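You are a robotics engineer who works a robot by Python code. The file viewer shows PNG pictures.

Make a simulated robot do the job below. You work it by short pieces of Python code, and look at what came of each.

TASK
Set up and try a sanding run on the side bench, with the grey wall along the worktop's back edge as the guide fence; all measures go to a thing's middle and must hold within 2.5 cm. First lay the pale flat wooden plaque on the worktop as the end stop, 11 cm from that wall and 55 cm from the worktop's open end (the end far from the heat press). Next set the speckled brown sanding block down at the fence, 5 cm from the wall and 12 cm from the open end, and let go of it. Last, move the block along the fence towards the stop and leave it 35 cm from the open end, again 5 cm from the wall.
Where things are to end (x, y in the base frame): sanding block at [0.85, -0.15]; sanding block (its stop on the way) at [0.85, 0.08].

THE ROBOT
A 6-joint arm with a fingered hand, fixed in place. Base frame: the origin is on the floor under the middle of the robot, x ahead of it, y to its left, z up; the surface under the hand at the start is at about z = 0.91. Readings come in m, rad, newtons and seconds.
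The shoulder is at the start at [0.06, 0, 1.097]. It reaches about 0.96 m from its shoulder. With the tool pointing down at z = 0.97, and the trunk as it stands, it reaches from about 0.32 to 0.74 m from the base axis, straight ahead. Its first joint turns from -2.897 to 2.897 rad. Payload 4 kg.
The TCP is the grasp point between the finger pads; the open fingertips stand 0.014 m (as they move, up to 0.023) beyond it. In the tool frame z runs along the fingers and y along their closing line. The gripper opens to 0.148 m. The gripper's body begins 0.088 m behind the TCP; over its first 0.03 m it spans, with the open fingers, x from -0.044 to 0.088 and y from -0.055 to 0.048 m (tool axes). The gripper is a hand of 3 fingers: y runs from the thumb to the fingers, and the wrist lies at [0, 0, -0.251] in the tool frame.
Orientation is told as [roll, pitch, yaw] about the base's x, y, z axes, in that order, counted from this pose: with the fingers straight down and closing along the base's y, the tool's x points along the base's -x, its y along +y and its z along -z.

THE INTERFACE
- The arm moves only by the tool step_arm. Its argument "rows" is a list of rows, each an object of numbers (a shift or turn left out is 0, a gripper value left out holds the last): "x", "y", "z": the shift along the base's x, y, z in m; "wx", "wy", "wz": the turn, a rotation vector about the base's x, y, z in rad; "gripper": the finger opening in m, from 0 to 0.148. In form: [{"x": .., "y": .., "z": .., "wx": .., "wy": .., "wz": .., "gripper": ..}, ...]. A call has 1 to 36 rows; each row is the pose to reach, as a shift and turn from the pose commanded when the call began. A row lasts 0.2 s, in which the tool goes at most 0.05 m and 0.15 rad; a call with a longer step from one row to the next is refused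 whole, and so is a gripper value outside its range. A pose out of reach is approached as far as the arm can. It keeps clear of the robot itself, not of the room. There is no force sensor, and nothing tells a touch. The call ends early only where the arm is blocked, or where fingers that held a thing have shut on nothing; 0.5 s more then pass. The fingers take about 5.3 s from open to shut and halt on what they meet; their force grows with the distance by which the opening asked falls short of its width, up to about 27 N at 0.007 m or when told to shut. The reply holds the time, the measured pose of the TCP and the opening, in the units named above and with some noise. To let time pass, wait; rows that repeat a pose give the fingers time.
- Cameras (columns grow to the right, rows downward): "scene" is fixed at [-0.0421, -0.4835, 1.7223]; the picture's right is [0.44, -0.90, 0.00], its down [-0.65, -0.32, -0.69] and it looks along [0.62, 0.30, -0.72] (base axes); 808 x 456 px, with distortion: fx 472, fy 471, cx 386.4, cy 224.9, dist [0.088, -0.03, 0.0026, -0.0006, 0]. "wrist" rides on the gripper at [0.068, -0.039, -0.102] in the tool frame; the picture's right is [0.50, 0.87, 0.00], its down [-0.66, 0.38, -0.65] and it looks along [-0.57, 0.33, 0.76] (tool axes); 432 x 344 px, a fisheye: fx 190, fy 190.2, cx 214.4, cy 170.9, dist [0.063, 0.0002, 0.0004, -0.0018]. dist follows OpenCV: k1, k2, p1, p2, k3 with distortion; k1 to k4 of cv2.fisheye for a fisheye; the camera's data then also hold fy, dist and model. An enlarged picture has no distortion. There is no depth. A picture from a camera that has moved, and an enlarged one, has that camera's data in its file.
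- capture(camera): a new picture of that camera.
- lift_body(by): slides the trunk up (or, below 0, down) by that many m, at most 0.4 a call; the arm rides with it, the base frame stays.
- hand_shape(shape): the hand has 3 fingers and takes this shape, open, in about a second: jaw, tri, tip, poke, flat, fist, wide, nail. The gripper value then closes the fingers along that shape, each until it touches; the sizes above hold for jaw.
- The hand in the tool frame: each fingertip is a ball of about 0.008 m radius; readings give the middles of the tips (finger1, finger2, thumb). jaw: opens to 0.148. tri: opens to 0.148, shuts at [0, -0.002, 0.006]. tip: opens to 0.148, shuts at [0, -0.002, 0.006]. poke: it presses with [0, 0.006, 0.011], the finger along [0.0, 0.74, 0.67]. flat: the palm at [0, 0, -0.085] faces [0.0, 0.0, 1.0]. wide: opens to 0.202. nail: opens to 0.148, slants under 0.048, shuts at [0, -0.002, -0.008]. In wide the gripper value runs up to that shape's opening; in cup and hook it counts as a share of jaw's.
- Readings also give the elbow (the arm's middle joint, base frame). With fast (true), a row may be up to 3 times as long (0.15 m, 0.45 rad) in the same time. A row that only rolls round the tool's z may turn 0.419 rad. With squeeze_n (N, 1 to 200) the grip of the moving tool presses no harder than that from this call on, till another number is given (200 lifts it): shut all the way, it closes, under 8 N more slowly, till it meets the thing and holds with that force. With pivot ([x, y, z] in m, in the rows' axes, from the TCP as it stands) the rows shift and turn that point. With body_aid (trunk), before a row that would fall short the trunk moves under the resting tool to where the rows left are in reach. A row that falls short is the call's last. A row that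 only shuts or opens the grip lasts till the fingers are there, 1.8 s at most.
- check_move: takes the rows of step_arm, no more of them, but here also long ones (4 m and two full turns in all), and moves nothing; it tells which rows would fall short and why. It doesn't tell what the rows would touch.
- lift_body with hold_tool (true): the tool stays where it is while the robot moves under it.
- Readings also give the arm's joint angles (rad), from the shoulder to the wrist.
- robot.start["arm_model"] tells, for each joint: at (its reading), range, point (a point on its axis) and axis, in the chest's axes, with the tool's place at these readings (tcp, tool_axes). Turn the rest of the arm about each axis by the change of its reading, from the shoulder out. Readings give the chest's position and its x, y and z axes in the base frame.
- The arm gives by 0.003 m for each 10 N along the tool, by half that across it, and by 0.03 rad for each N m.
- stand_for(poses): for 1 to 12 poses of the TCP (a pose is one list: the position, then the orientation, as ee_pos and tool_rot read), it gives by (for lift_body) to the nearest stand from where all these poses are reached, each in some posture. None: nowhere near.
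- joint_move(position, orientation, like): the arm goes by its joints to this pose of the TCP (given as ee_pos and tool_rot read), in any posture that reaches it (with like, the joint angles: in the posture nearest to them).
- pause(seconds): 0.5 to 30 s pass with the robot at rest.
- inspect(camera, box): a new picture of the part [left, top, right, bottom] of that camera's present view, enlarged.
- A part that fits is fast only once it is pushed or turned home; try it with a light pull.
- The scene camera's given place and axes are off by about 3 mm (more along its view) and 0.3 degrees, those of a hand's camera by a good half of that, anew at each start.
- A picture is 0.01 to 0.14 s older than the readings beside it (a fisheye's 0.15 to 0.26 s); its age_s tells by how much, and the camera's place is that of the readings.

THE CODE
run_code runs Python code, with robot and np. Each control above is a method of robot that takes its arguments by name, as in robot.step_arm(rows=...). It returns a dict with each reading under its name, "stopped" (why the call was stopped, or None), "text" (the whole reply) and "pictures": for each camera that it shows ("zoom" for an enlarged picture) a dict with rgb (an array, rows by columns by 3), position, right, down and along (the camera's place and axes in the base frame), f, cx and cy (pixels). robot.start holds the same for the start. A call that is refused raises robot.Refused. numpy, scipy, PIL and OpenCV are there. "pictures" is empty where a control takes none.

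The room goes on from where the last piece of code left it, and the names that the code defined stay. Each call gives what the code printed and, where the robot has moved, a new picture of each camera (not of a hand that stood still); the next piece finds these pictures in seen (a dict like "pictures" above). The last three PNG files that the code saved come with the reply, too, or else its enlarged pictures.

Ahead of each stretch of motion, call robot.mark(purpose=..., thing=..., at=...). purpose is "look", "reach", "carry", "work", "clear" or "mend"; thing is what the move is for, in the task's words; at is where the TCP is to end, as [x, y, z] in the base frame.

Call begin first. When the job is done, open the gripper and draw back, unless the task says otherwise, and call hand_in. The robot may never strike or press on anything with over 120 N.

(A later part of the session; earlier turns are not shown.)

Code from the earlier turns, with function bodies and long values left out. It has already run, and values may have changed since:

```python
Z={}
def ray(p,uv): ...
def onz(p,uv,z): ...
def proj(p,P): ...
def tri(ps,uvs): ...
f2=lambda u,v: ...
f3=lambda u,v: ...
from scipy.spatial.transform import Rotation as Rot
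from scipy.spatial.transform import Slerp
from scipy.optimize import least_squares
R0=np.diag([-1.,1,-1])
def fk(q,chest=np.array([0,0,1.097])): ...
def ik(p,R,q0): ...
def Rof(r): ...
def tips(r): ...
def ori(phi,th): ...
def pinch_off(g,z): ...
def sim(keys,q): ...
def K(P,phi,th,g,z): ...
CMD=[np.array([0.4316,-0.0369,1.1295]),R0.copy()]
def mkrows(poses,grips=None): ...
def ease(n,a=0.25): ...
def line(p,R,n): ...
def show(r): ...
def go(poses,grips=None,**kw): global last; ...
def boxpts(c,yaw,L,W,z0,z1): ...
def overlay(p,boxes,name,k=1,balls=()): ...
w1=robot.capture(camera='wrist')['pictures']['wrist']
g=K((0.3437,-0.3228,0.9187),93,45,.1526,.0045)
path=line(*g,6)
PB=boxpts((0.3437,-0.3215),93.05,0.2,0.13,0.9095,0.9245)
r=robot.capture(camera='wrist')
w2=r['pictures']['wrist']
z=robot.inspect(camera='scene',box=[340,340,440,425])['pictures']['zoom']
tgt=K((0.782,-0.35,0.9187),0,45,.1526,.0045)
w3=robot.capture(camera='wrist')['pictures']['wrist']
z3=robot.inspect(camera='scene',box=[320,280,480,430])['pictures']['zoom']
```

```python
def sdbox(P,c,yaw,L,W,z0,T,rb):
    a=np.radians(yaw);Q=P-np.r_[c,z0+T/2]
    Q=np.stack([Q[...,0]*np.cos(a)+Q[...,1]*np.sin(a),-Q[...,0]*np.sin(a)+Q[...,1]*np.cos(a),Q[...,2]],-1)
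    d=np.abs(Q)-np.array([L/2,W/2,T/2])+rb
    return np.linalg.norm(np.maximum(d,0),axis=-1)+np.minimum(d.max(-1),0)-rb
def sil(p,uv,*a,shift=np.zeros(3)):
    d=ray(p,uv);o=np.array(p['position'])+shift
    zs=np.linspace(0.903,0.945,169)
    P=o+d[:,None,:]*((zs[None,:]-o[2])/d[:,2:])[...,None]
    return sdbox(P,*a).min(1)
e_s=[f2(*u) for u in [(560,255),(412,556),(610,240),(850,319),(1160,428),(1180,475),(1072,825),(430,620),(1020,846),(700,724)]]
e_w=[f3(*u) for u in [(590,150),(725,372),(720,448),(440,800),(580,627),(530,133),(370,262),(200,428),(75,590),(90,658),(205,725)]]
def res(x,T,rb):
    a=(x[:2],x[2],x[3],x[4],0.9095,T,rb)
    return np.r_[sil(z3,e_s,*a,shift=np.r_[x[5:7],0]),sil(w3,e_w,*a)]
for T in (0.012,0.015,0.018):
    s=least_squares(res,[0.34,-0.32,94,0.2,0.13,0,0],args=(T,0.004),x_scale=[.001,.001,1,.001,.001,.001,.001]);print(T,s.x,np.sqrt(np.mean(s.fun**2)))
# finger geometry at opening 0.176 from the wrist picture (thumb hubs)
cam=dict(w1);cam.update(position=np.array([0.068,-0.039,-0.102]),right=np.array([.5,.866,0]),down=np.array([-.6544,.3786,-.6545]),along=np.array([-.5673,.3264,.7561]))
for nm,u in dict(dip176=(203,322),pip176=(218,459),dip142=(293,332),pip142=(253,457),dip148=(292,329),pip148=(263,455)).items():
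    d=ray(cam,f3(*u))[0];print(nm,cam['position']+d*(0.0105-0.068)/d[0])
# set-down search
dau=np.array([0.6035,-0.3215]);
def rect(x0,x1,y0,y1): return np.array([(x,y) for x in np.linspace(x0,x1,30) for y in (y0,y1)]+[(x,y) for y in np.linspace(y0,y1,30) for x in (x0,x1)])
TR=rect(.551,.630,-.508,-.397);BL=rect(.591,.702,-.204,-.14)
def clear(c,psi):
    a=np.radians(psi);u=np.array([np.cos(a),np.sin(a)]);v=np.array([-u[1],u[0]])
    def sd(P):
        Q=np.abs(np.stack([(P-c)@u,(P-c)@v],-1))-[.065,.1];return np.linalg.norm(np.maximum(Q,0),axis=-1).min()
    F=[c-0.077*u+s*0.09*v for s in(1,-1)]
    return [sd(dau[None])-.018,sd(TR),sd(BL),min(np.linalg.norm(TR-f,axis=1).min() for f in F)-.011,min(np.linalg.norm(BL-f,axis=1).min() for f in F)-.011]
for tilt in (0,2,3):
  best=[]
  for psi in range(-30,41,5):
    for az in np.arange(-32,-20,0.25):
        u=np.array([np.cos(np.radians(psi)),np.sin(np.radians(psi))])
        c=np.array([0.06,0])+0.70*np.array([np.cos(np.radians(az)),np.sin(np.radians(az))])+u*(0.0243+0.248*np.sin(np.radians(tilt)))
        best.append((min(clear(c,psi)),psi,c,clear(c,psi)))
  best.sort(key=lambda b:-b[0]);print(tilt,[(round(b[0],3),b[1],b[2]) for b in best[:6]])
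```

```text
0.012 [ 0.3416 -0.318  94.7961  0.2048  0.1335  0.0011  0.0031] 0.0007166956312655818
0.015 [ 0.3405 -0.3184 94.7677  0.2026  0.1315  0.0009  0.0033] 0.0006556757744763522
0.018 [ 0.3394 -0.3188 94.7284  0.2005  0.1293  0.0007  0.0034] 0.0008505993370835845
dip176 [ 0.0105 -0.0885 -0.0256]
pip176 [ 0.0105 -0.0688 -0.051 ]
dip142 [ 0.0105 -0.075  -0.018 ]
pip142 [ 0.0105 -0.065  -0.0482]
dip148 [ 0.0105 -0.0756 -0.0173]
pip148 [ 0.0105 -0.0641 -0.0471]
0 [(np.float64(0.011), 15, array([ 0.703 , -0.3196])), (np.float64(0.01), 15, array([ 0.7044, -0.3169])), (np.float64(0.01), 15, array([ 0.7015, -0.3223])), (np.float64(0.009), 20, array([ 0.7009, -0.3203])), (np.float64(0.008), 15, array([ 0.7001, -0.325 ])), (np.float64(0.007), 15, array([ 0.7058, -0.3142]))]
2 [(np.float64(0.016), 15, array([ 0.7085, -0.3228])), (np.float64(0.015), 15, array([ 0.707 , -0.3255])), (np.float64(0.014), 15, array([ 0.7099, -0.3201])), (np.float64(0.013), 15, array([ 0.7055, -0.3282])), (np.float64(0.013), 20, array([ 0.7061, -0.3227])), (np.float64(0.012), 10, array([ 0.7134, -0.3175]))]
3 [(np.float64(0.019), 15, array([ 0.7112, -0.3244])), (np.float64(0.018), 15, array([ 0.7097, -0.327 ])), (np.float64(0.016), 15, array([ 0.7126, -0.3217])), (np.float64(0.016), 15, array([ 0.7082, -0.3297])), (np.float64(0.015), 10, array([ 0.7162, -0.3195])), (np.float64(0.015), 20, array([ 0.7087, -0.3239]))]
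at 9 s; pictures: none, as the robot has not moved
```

```python
Rz=lambda a:Rot.from_euler('z',a,degrees=True).as_matrix()
Rg=Rz(-85.2)@R0; pg=np.array([0.365,-0.318,0.914])
robot.mark(purpose='mend',thing='pale flat wooden plaque',at=pg.tolist())
sl=Slerp([0,1],Rot.from_matrix([CMD[1],Rg]))
off=pinch_off(0.17,0.0)
A=CMD[0]+CMD[1]@off; B=pg+[0,0,0.028]+Rg@off
path=[]
for s in ease(10):
    R=sl(min(s,1)).as_matrix();path.append((A+(B-A)*s-R@off,R))
path[-1]=(pg+[0,0,0.026],Rg)
path+=[(pg+[0,0,h],Rg) for h in (0.02,0.012,0.005,0.001,0)]
go(path,0.202);
w4=robot.capture(camera='wrist')['pictures']['wrist']
PB=boxpts((0.3405,-0.3186),94.8,0.202,0.131,0.9095,0.9245)
overlay(w4,[PB],'o1.png',3,tips(last))
z4=robot.inspect(camera='scene',box=[320,280,480,430])['pictures']['zoom'];overlay(z4,[],'o3.png',2,tips(last))
```

```text
t: 12.2
ee_pos: [0.3647, -0.3176, 0.9148]
tool_rot: [0.001, 0.0, -1.488]
grip_width: 0.2015
shape: wide
fingertips: [[0.0947, 0.0553, -0.0119], [-0.0959, 0.0552, -0.0116], [0.0, -0.1095, -0.0126]]
joint angles: [0.805, 0.562, 0.0, 2.014, -0.168, 0.654, -1.056]
elbow: [0.2309, -0.1726, 1.4122]
joints allow a turn about the tool's z of: [4.014, -1.92]
trunk travel left (down, up): [-0.528, 0.062]
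chest position: [-0.0002, -0.0003, 1.0953]
chest axes: [[1.0, 0.0, -0.0002], [0.0, 1.0, 0.0003], [0.0002, -0.0003, 1.0]]
stopped None
tips [[ 0.412  -0.2187  0.9268]
 [ 0.4276 -0.4086  0.9265]
 [ 0.2556 -0.3267  0.9273]]
cmd-meas [ 0.0003 -0.0004 -0.0008] [-0.0001  0.001   0.001 ]
at 12 s; pictures: scene, wrist, o1.png, o3.png
```

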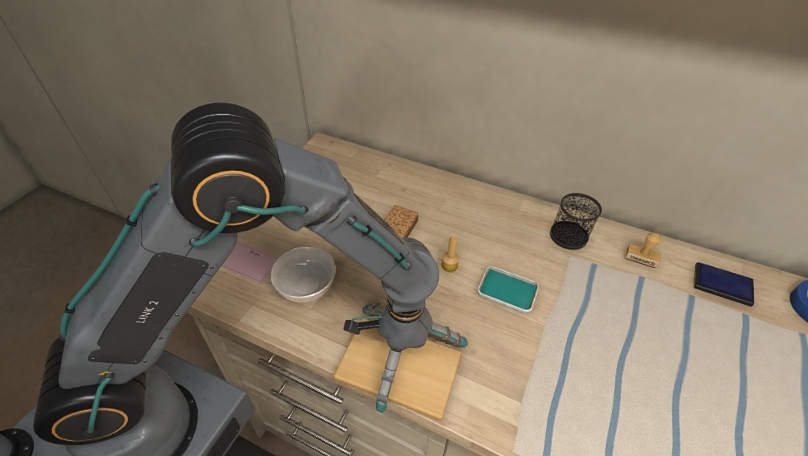

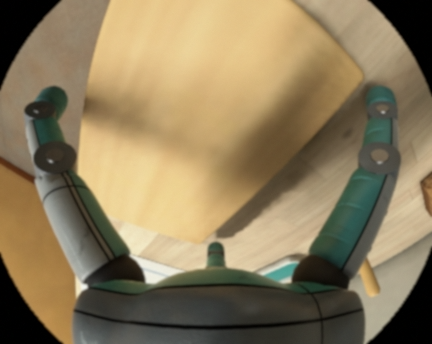

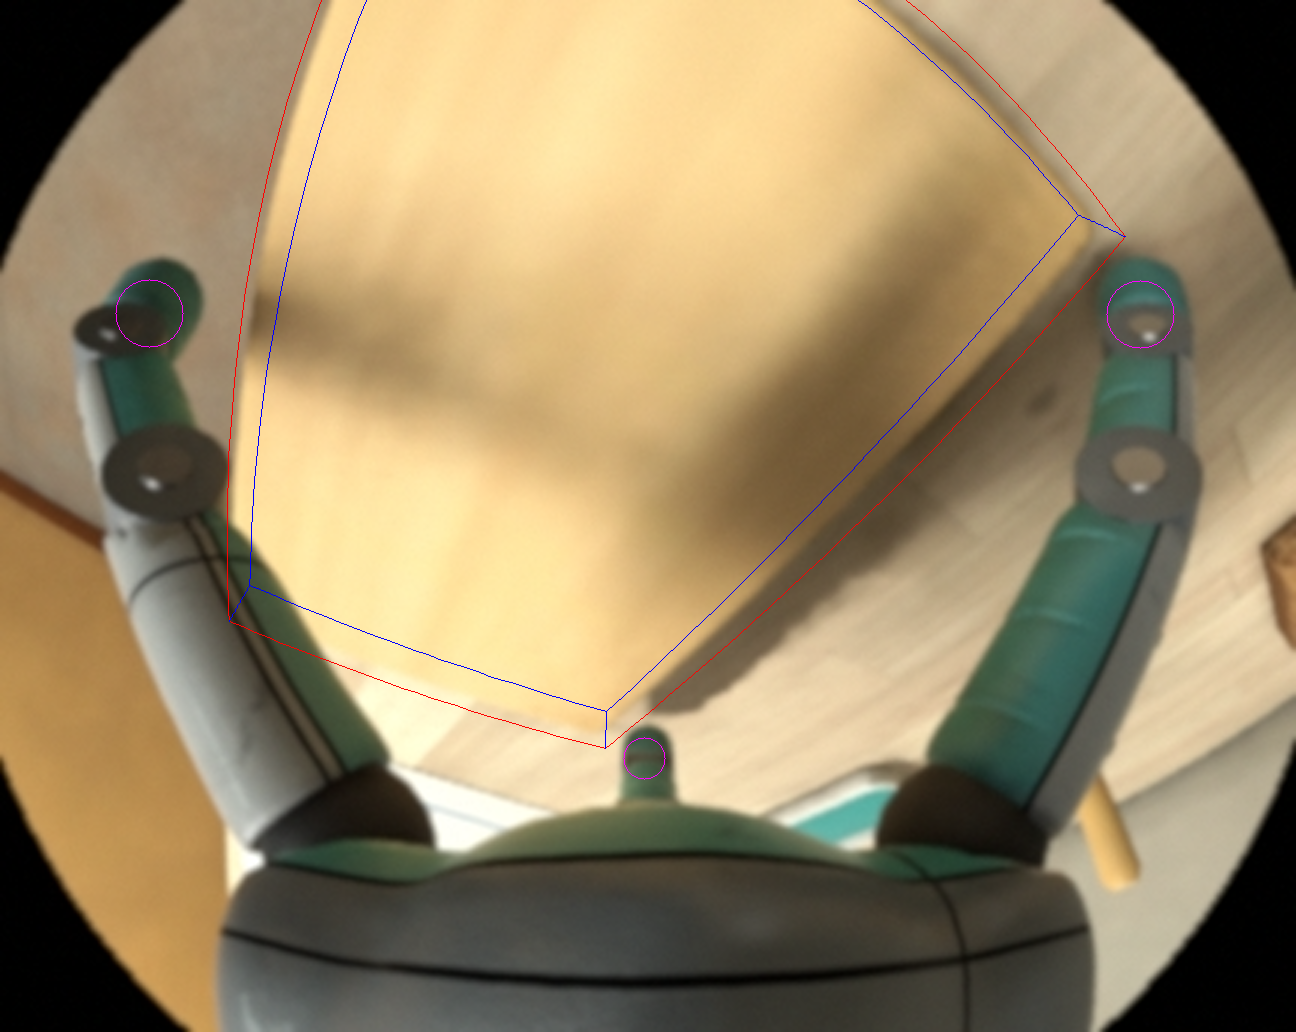

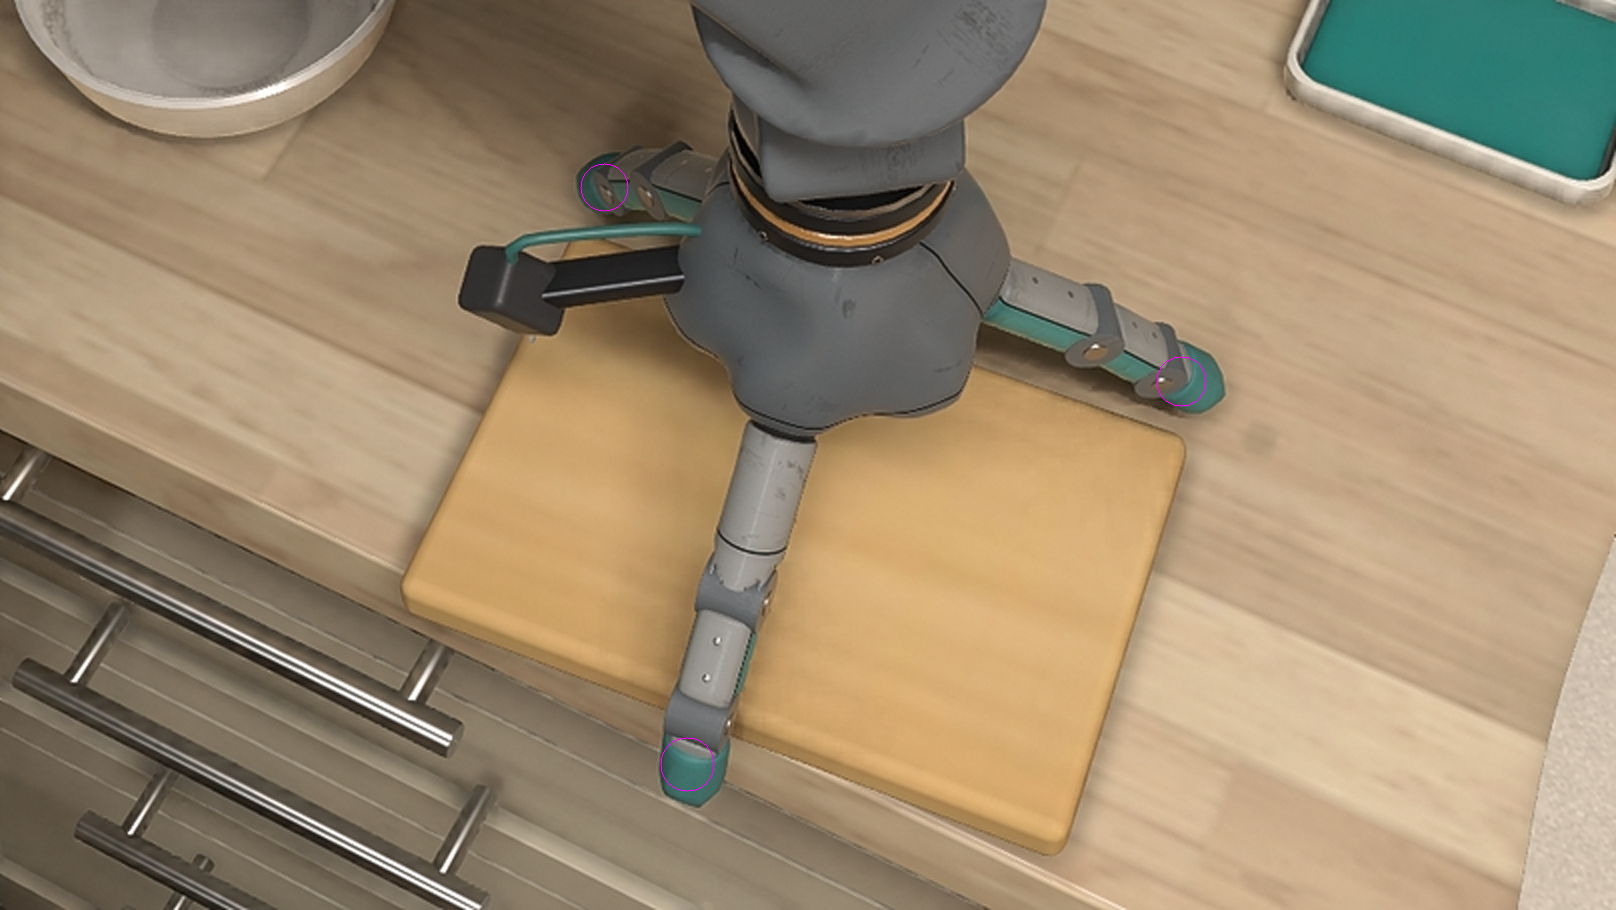

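```python
print('knot',tri([Z['w0'],w1,w2,w3,w4],[(235,268),f3(693,517),f3(767,541),f3(716,520),f3(1041,401)]))
print('knot',tri([w1,w4],[f3(693,517),f3(1041,401)]),tri([Z['w0'],w4],[(235,268),f3(1041,401)]))
e_4=[f3(*u) for u in [(333,5),(283,150),(252,300),(238,480),(890,5),(1000,108),(1080,210),(1070,265),(900,455),(700,655),(570,720),(400,672)]]
def res(x,T,rb):
    a=(x[:2],x[2],x[3],x[4],x[7]-T,T,rb)
    return np.r_[sil(z3,e_s,*a,shift=np.r_[x[5:7],0]),sil(w3,e_w,*a),sil(w4,e_4,*a)]
for T in (0.012,0.015,0.018):
  for rb in (0.003,0.005):
    s=least_squares(res,[0.34,-0.32,94,0.2,0.13,0,0,0.924],args=(T,rb),x_scale=[.001,.001,1,.001,.001,.001,.001,.001]);print(T,rb,s.x,np.sqrt(np.mean(s.fun**2)))
overlay(w4,[],'o1.png',3)
za=robot.inspect(camera='wrist',box=[330,40,420,130])['pictures']['zoom'];overlay(za,[],'o2.png',2,tips(last)[:1])
zb=robot.inspect(camera='wrist',box=[180,210,250,280])['pictures']['zoom'];overlay(zb,[],'o3.png',2,tips(last)[1:2])
```

```text
knot (array([ 0.431 , -0.2439,  0.9088]), [0.0004, 0.0002, 0.0008, 0.0021, 0.0013])
knot (array([ 0.4302, -0.2441,  0.9085]), [0.0006, 0.0006]) (array([ 0.4309, -0.2443,  0.9072]), [0.0001, 0.0001])
0.012 0.003 [ 0.341  -0.3189 94.8715  0.2034  0.133   0.0001  0.0023  0.9206] 0.0010272754097781969
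0.012 0.005 [ 0.3411 -0.3187 94.9078  0.2039  0.1339  0.0005  0.0023  0.9213] 0.0011065992694177355
0.015 0.003 [ 0.3408 -0.319  94.8344  0.2034  0.1323 -0.0005  0.002   0.9208] 0.001005779624387694
0.015 0.005 [ 0.341  -0.3187 94.9063  0.2035  0.1332 -0.0001  0.0023  0.9217] 0.001064403481077305
0.018 0.003 [ 0.3406 -0.319  94.8244  0.203   0.1315 -0.0011  0.002   0.9214] 0.0010016039556250825
0.018 0.005 [ 0.3408 -0.3187 94.9019  0.2032  0.1325 -0.0007  0.0023  0.922 ] 0.0010441181197435288
at 12 s; pictures: o1.png, o2.png, o3.png
```

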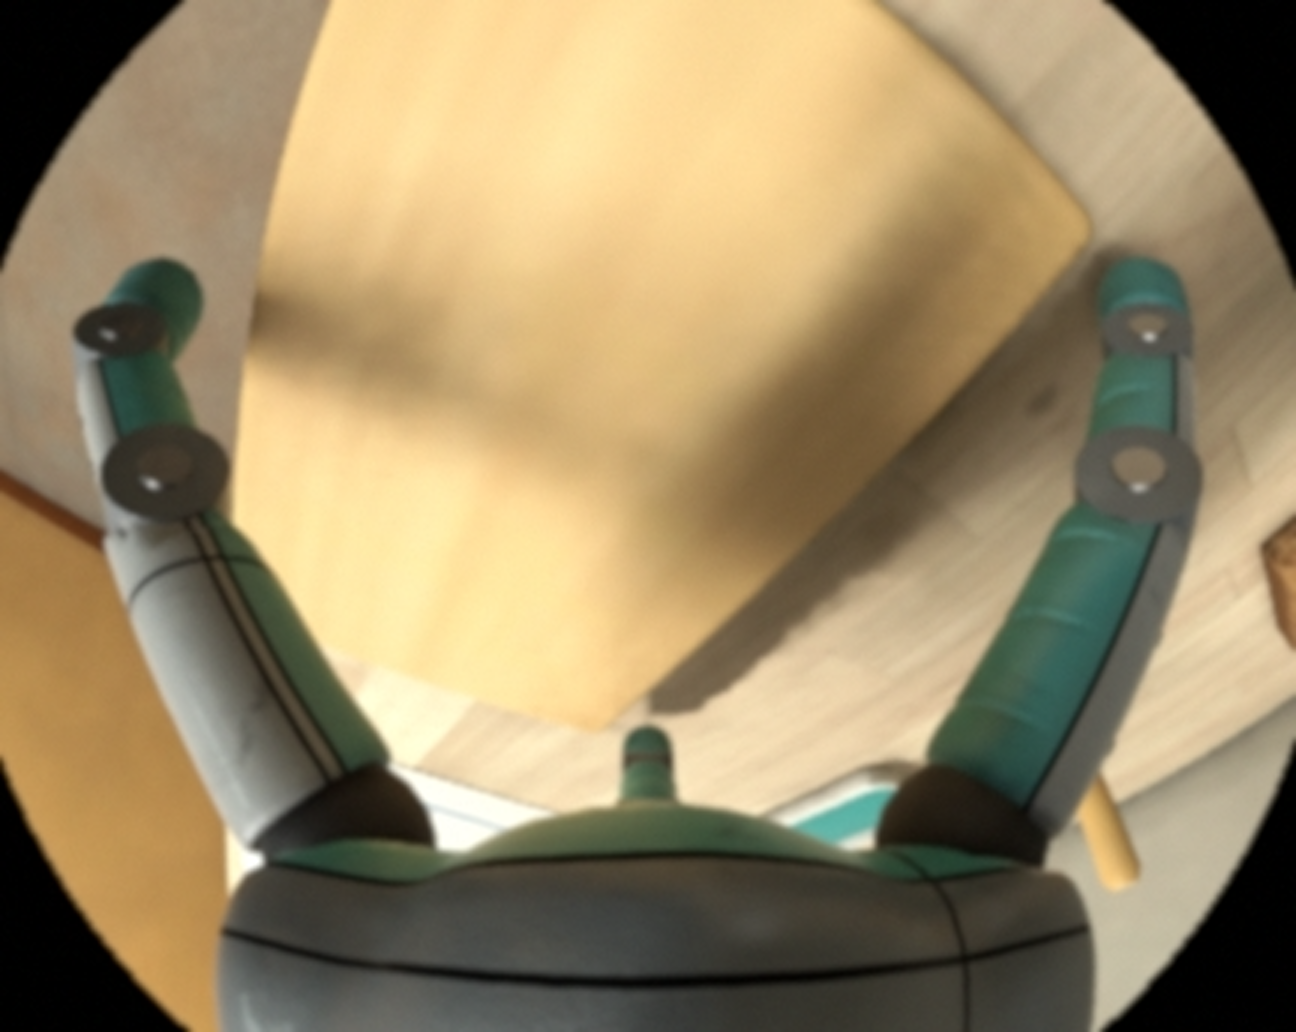

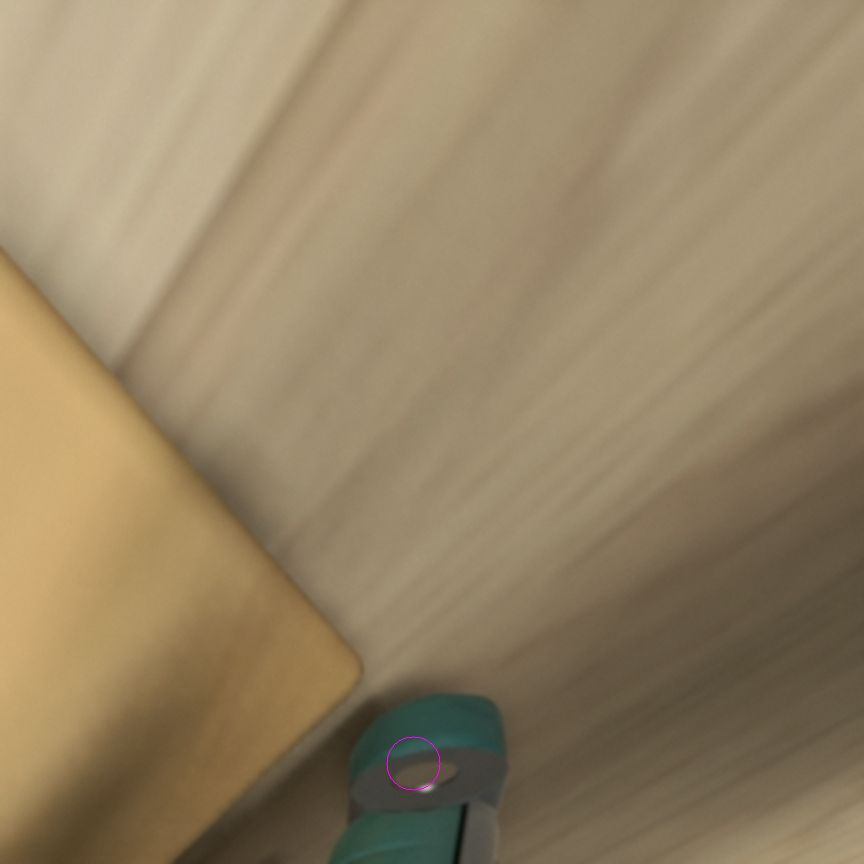

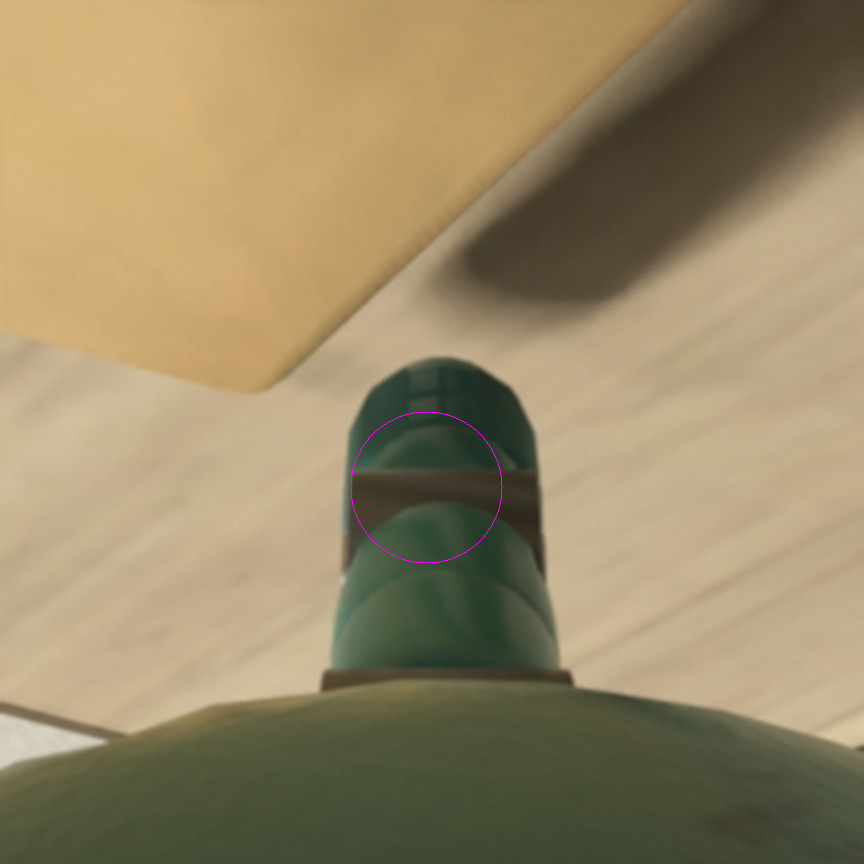

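```python
pg=np.array([0.3653,-0.3176,0.9110])
go([(pg,Rg),(pg,Rg)],[0.196,0.0],squeeze_n=16);
w5=robot.capture(camera='wrist')['pictures']['wrist']
PB=boxpts((0.341,-0.3187),94.9,0.203,0.132,0.908,0.9215)
overlay(w5,[PB],'o1.png',3,tips(last))
z4=robot.inspect(camera='scene',box=[320,280,480,430])['pictures']['zoom'];overlay(z4,[],'o3.png',2,tips(last))
```

```text
t: 15.2
ee_pos: [0.3675, -0.319, 0.917]
tool_rot: [0.026, -0.004, -1.489]
grip_width: 0.1741
shape: wide
fingertips: [[0.0751, 0.0464, 0.0022], [-0.0735, 0.0457, 0.0017], [-0.0001, -0.0971, -0.0036]]
joint angles: [0.813, 0.553, 0.0, 2.023, -0.131, 0.634, -1.086]
elbow: [0.2235, -0.1736, 1.411]
joints allow a turn about the tool's z of: [4.014, -1.92]
trunk travel left (down, up): [-0.528, 0.062]
chest position: [-0.0009, -0.0001, 1.0971]
chest axes: [[1.0, 0.0, 0.0004], [0.0, 1.0, -0.0002], [-0.0004, 0.0002, 1.0]]
stopped None
tips [[ 0.4077 -0.2404  0.9157]
 [ 0.4191 -0.3885  0.9168]
 [ 0.2707 -0.327   0.9181]]
cmd-meas [-0.0022  0.0014 -0.006 ] [0.0018 0.0262 0.0019]
at 15 s; pictures: scene, wrist, o1.png, o3.png
```

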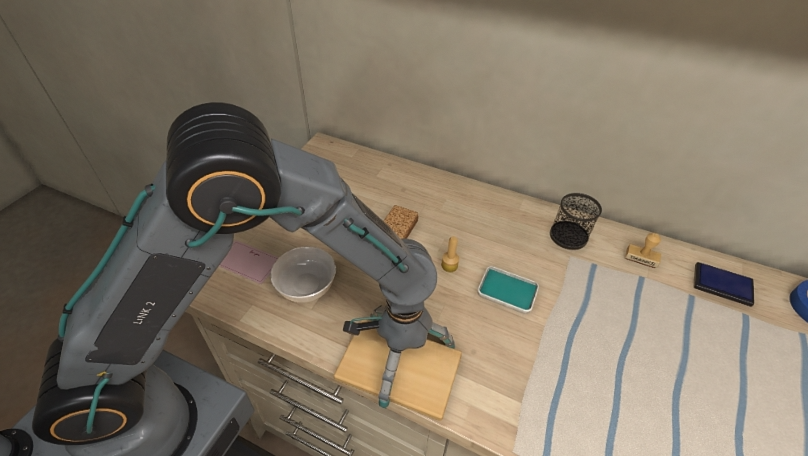

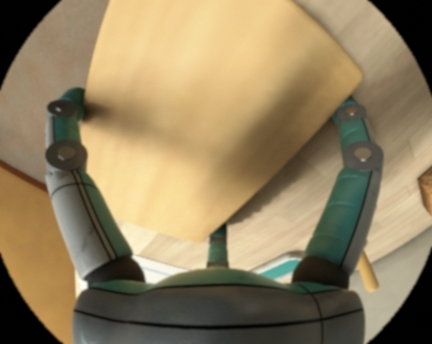

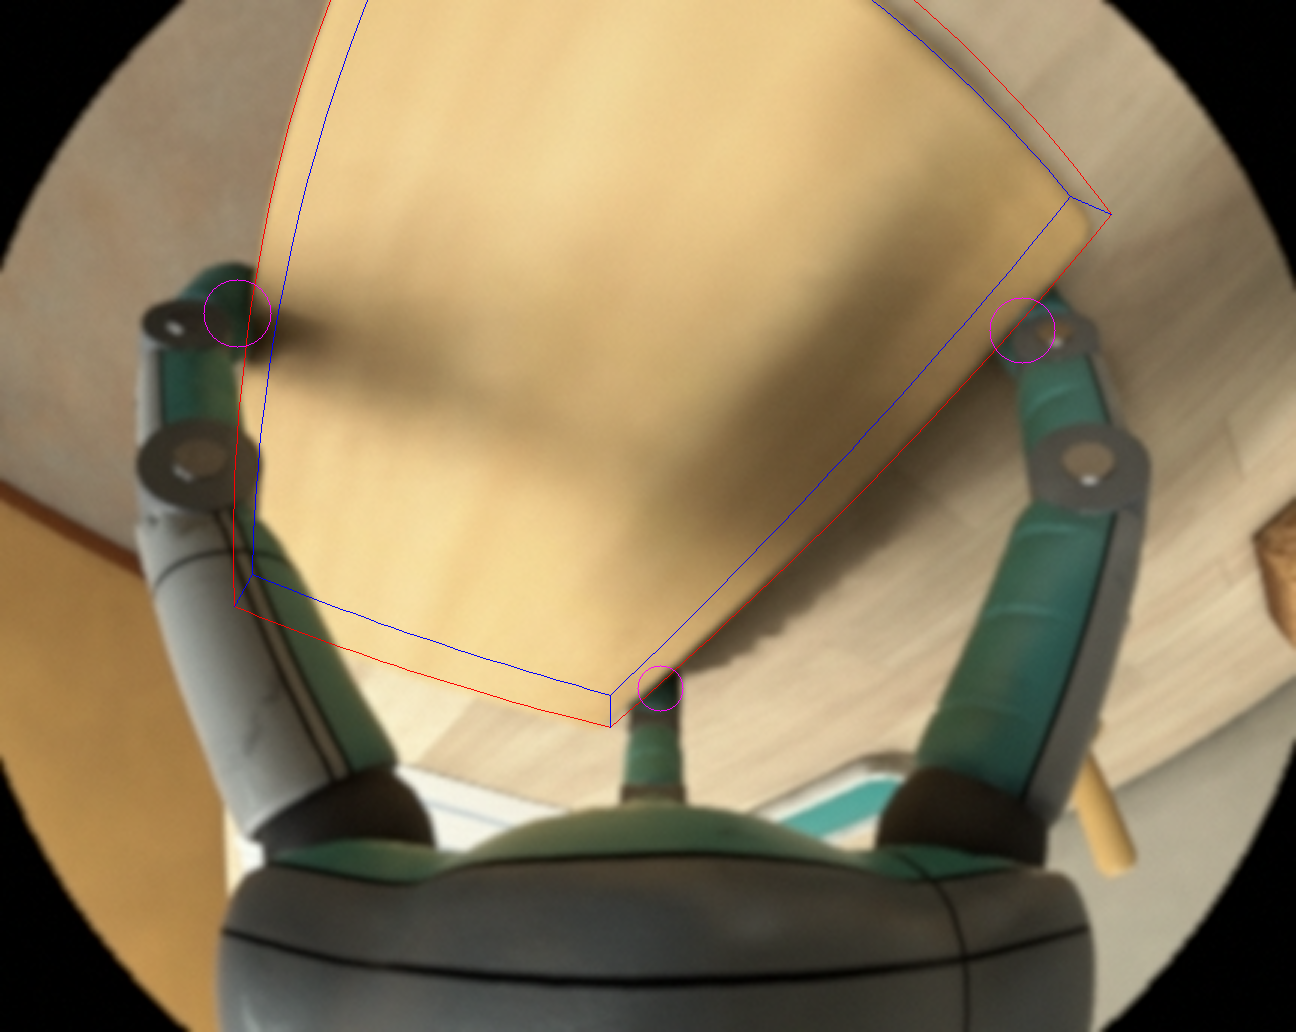

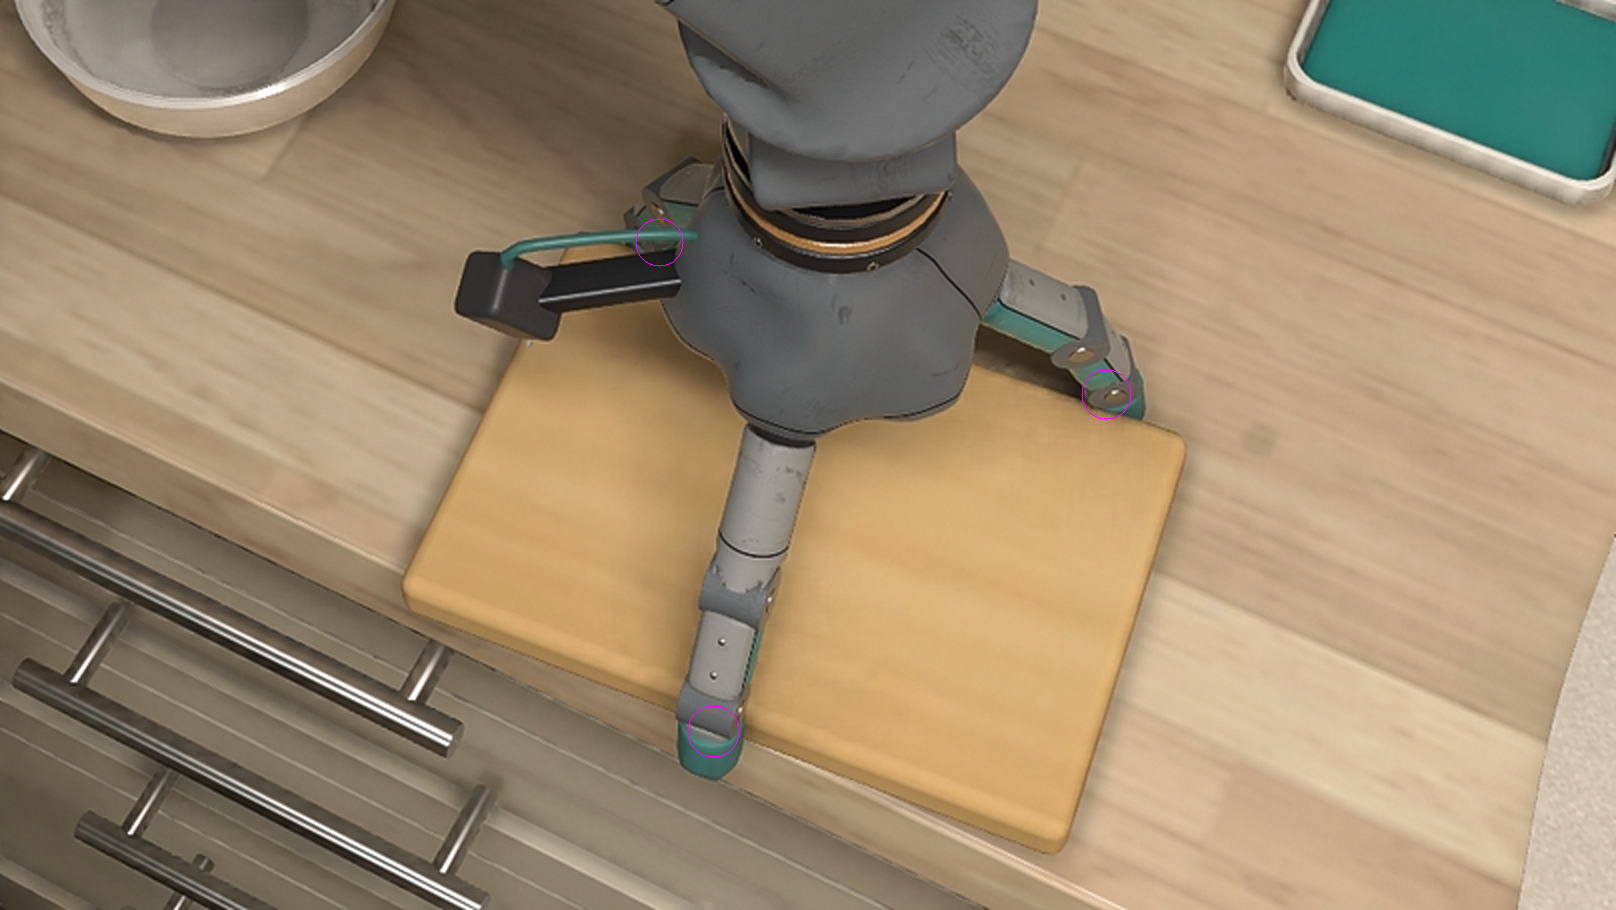

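```python
robot.mark(purpose='carry',thing='pale flat wooden plaque',at=[0.688,-0.331,0.918])
go(line(CMD[0]+[0.004,0,0.035],CMD[1],7));
w6=robot.capture(camera='wrist')['pictures']['wrist']
overlay(w6,[],'o1.png',3,tips(last))
z6=robot.inspect(camera='scene',box=[320,280,480,430])['pictures']['zoom'];overlay(z6,[],'o3.png',2,tips(last))
```

```text
t: 17.2
ee_pos: [0.3686, -0.3182, 0.9443]
tool_rot: [0.004, -0.001, -1.49]
grip_width: 0.1394
shape: wide
fingertips: [[0.0615, 0.0403, 0.007], [-0.0589, 0.0411, 0.0081], [0.0004, -0.101, -0.0059]]
joint angles: [0.799, 0.504, 0.0, 1.986, -0.192, 0.752, -1.08]
elbow: [0.2153, -0.1581, 1.4225]
joints allow a turn about the tool's z of: [4.014, -1.92]
trunk travel left (down, up): [-0.528, 0.062]
chest position: [0.0001, -0.0004, 1.097]
chest axes: [[1.0, 0.0, -0.0002], [0.0, 1.0, 0.0004], [0.0002, -0.0004, 1.0]]
stopped None
tips [[ 0.4038 -0.2537  0.9374]
 [ 0.4144 -0.3736  0.9364]
 [ 0.2679 -0.3259  0.9498]]
cmd-meas [0.0007 0.0006 0.0017] [0.0007 0.0041 0.003 ]
at 17 s; pictures: scene, wrist, o1.png, o3.png
```

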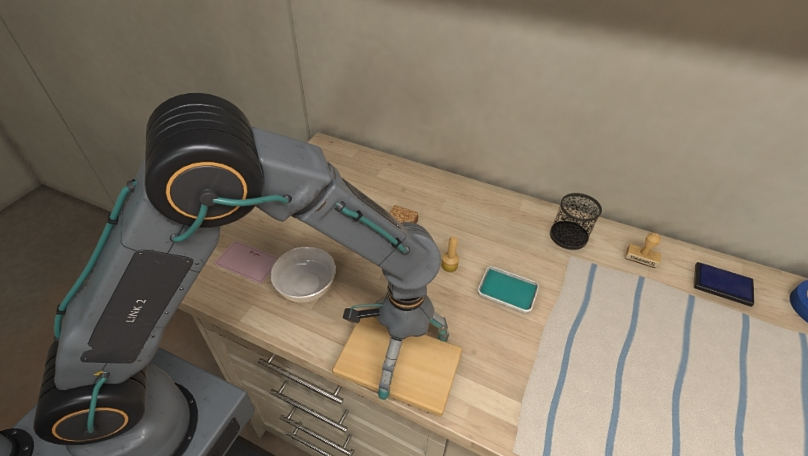

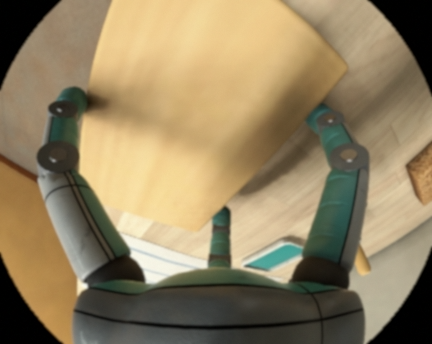

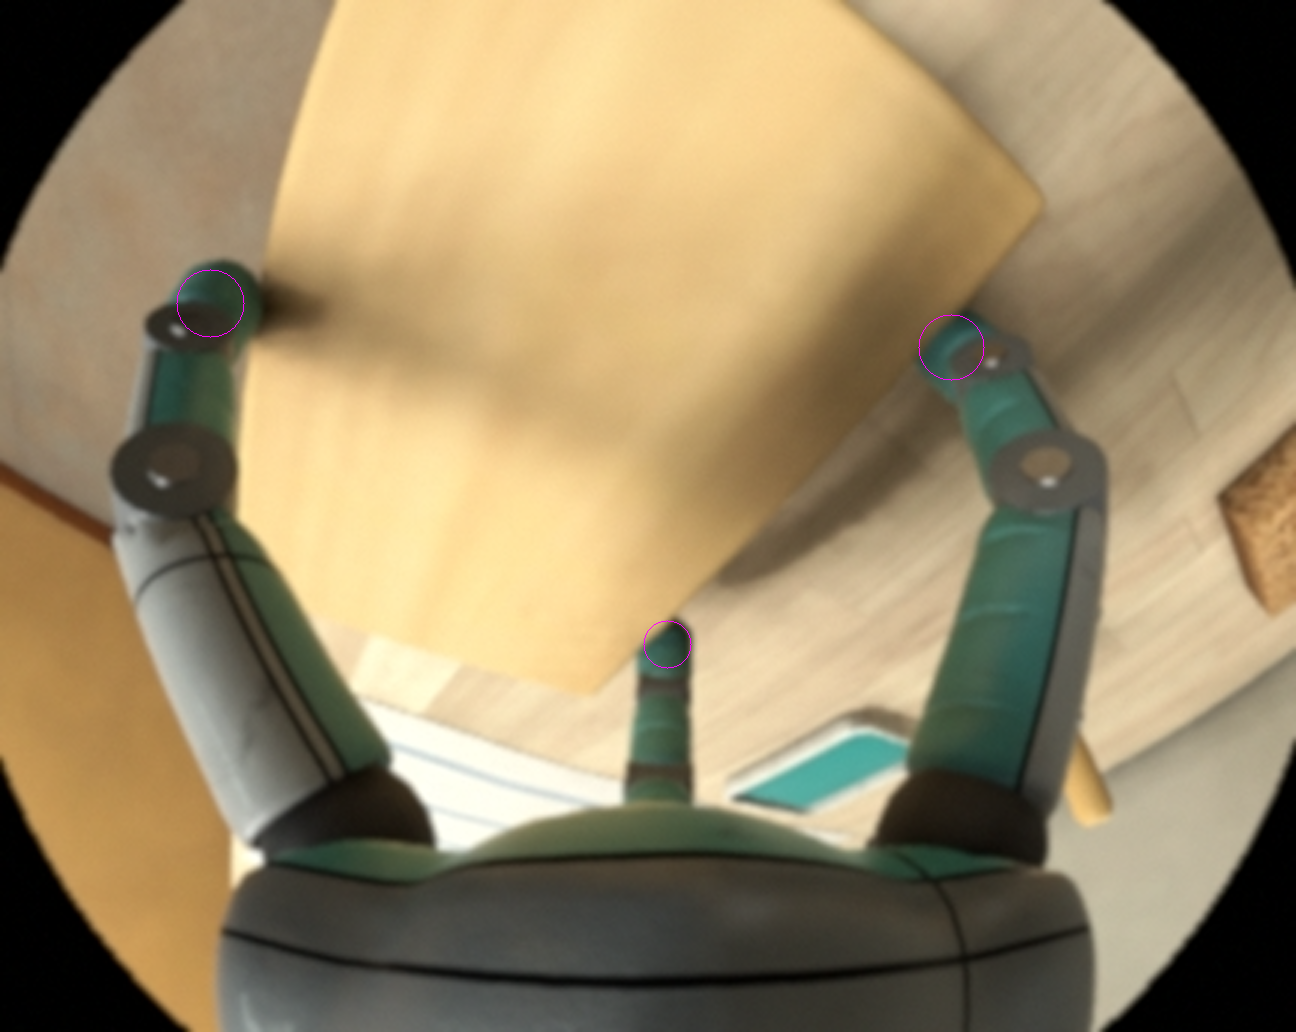

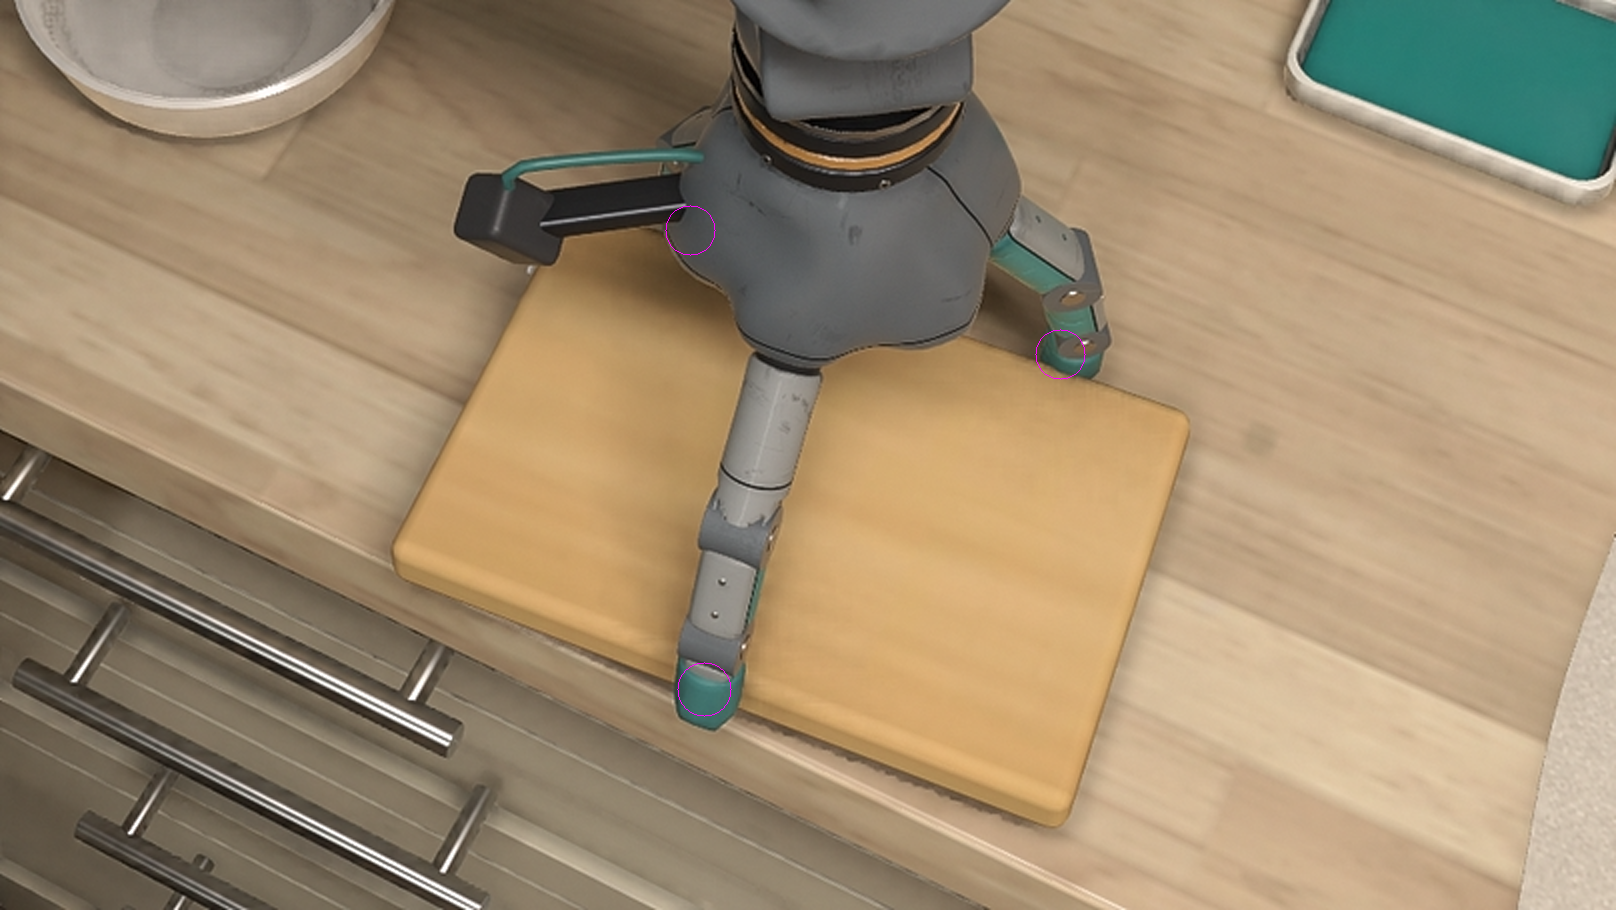

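```python
w7=robot.capture(camera='wrist')['pictures']['wrist']
overlay(w7,[],'o1.png',3,tips(last))
za=robot.inspect(camera='wrist',box=[40,70,120,140])['pictures']['zoom'];overlay(za,[],'o2.png',2)
z7=robot.inspect(camera='scene',box=[320,280,480,430])['pictures']['zoom'];overlay(z7,[],'o3.png',2,tips(last))
def sd6(P,c,R,dims,rb):
    d=np.abs((P-c)@R)-np.array(dims)/2+rb
    return np.linalg.norm(np.maximum(d,0),axis=-1)+np.minimum(d.max(-1),0)-rb
def sil6(p,uv,c,R,dims,rb,shift=np.zeros(3)):
    d=ray(p,uv);o=np.array(p['position'])+shift
    zs=np.linspace(c[2]-0.03,c[2]+0.03,301)
    P=o+d[:,None,:]*((zs[None,:]-o[2])/d[:,2:])[...,None]
    return sd6(P,c,R,dims,rb).min(1)
es=[f2(*u) for u in [(545,260),(402,532),(1000,350),(1160,403),(1185,445),(1075,795),(420,588),(1030,820),(640,670)]]
ew=[f3(*u) for u in [(336,5),(287,150),(243,420),(845,5),(950,85),(1035,185),(1020,245),(850,438),(700,590),(560,688),(380,634)]]
def res(x):
    R=Rot.from_euler('ZYX',x[3:6],degrees=True).as_matrix()
    return np.r_[sil6(z6,es,x[:3],R,(.132,.203,.014),.004,np.array([0,.0022,0])),sil6(w6,ew,x[:3],R,(.131,.201,.014),.004)]
s=least_squares(res,[0.34,-0.32,0.935,5,0,0],x_scale=[.001]*3+[1]*3);print(s.x,np.sqrt(np.mean(s.fun**2)))
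Rp=Rot.from_euler('ZYX',s.x[3:6],degrees=True).as_matrix();print('tips in plaque frame',(tips(last)-s.x[:3])@Rp)
```

```text
[ 0.3391 -0.32    0.9345  4.3891  2.2931 -0.0364] 0.0007563574133823679
tips in plaque frame [[ 0.0694  0.0612  0.0057]
 [ 0.0707 -0.0592  0.0047]
 [-0.0721 -0.0005  0.0124]]
at 17 s; pictures: o1.png, o2.png, o3.png
```

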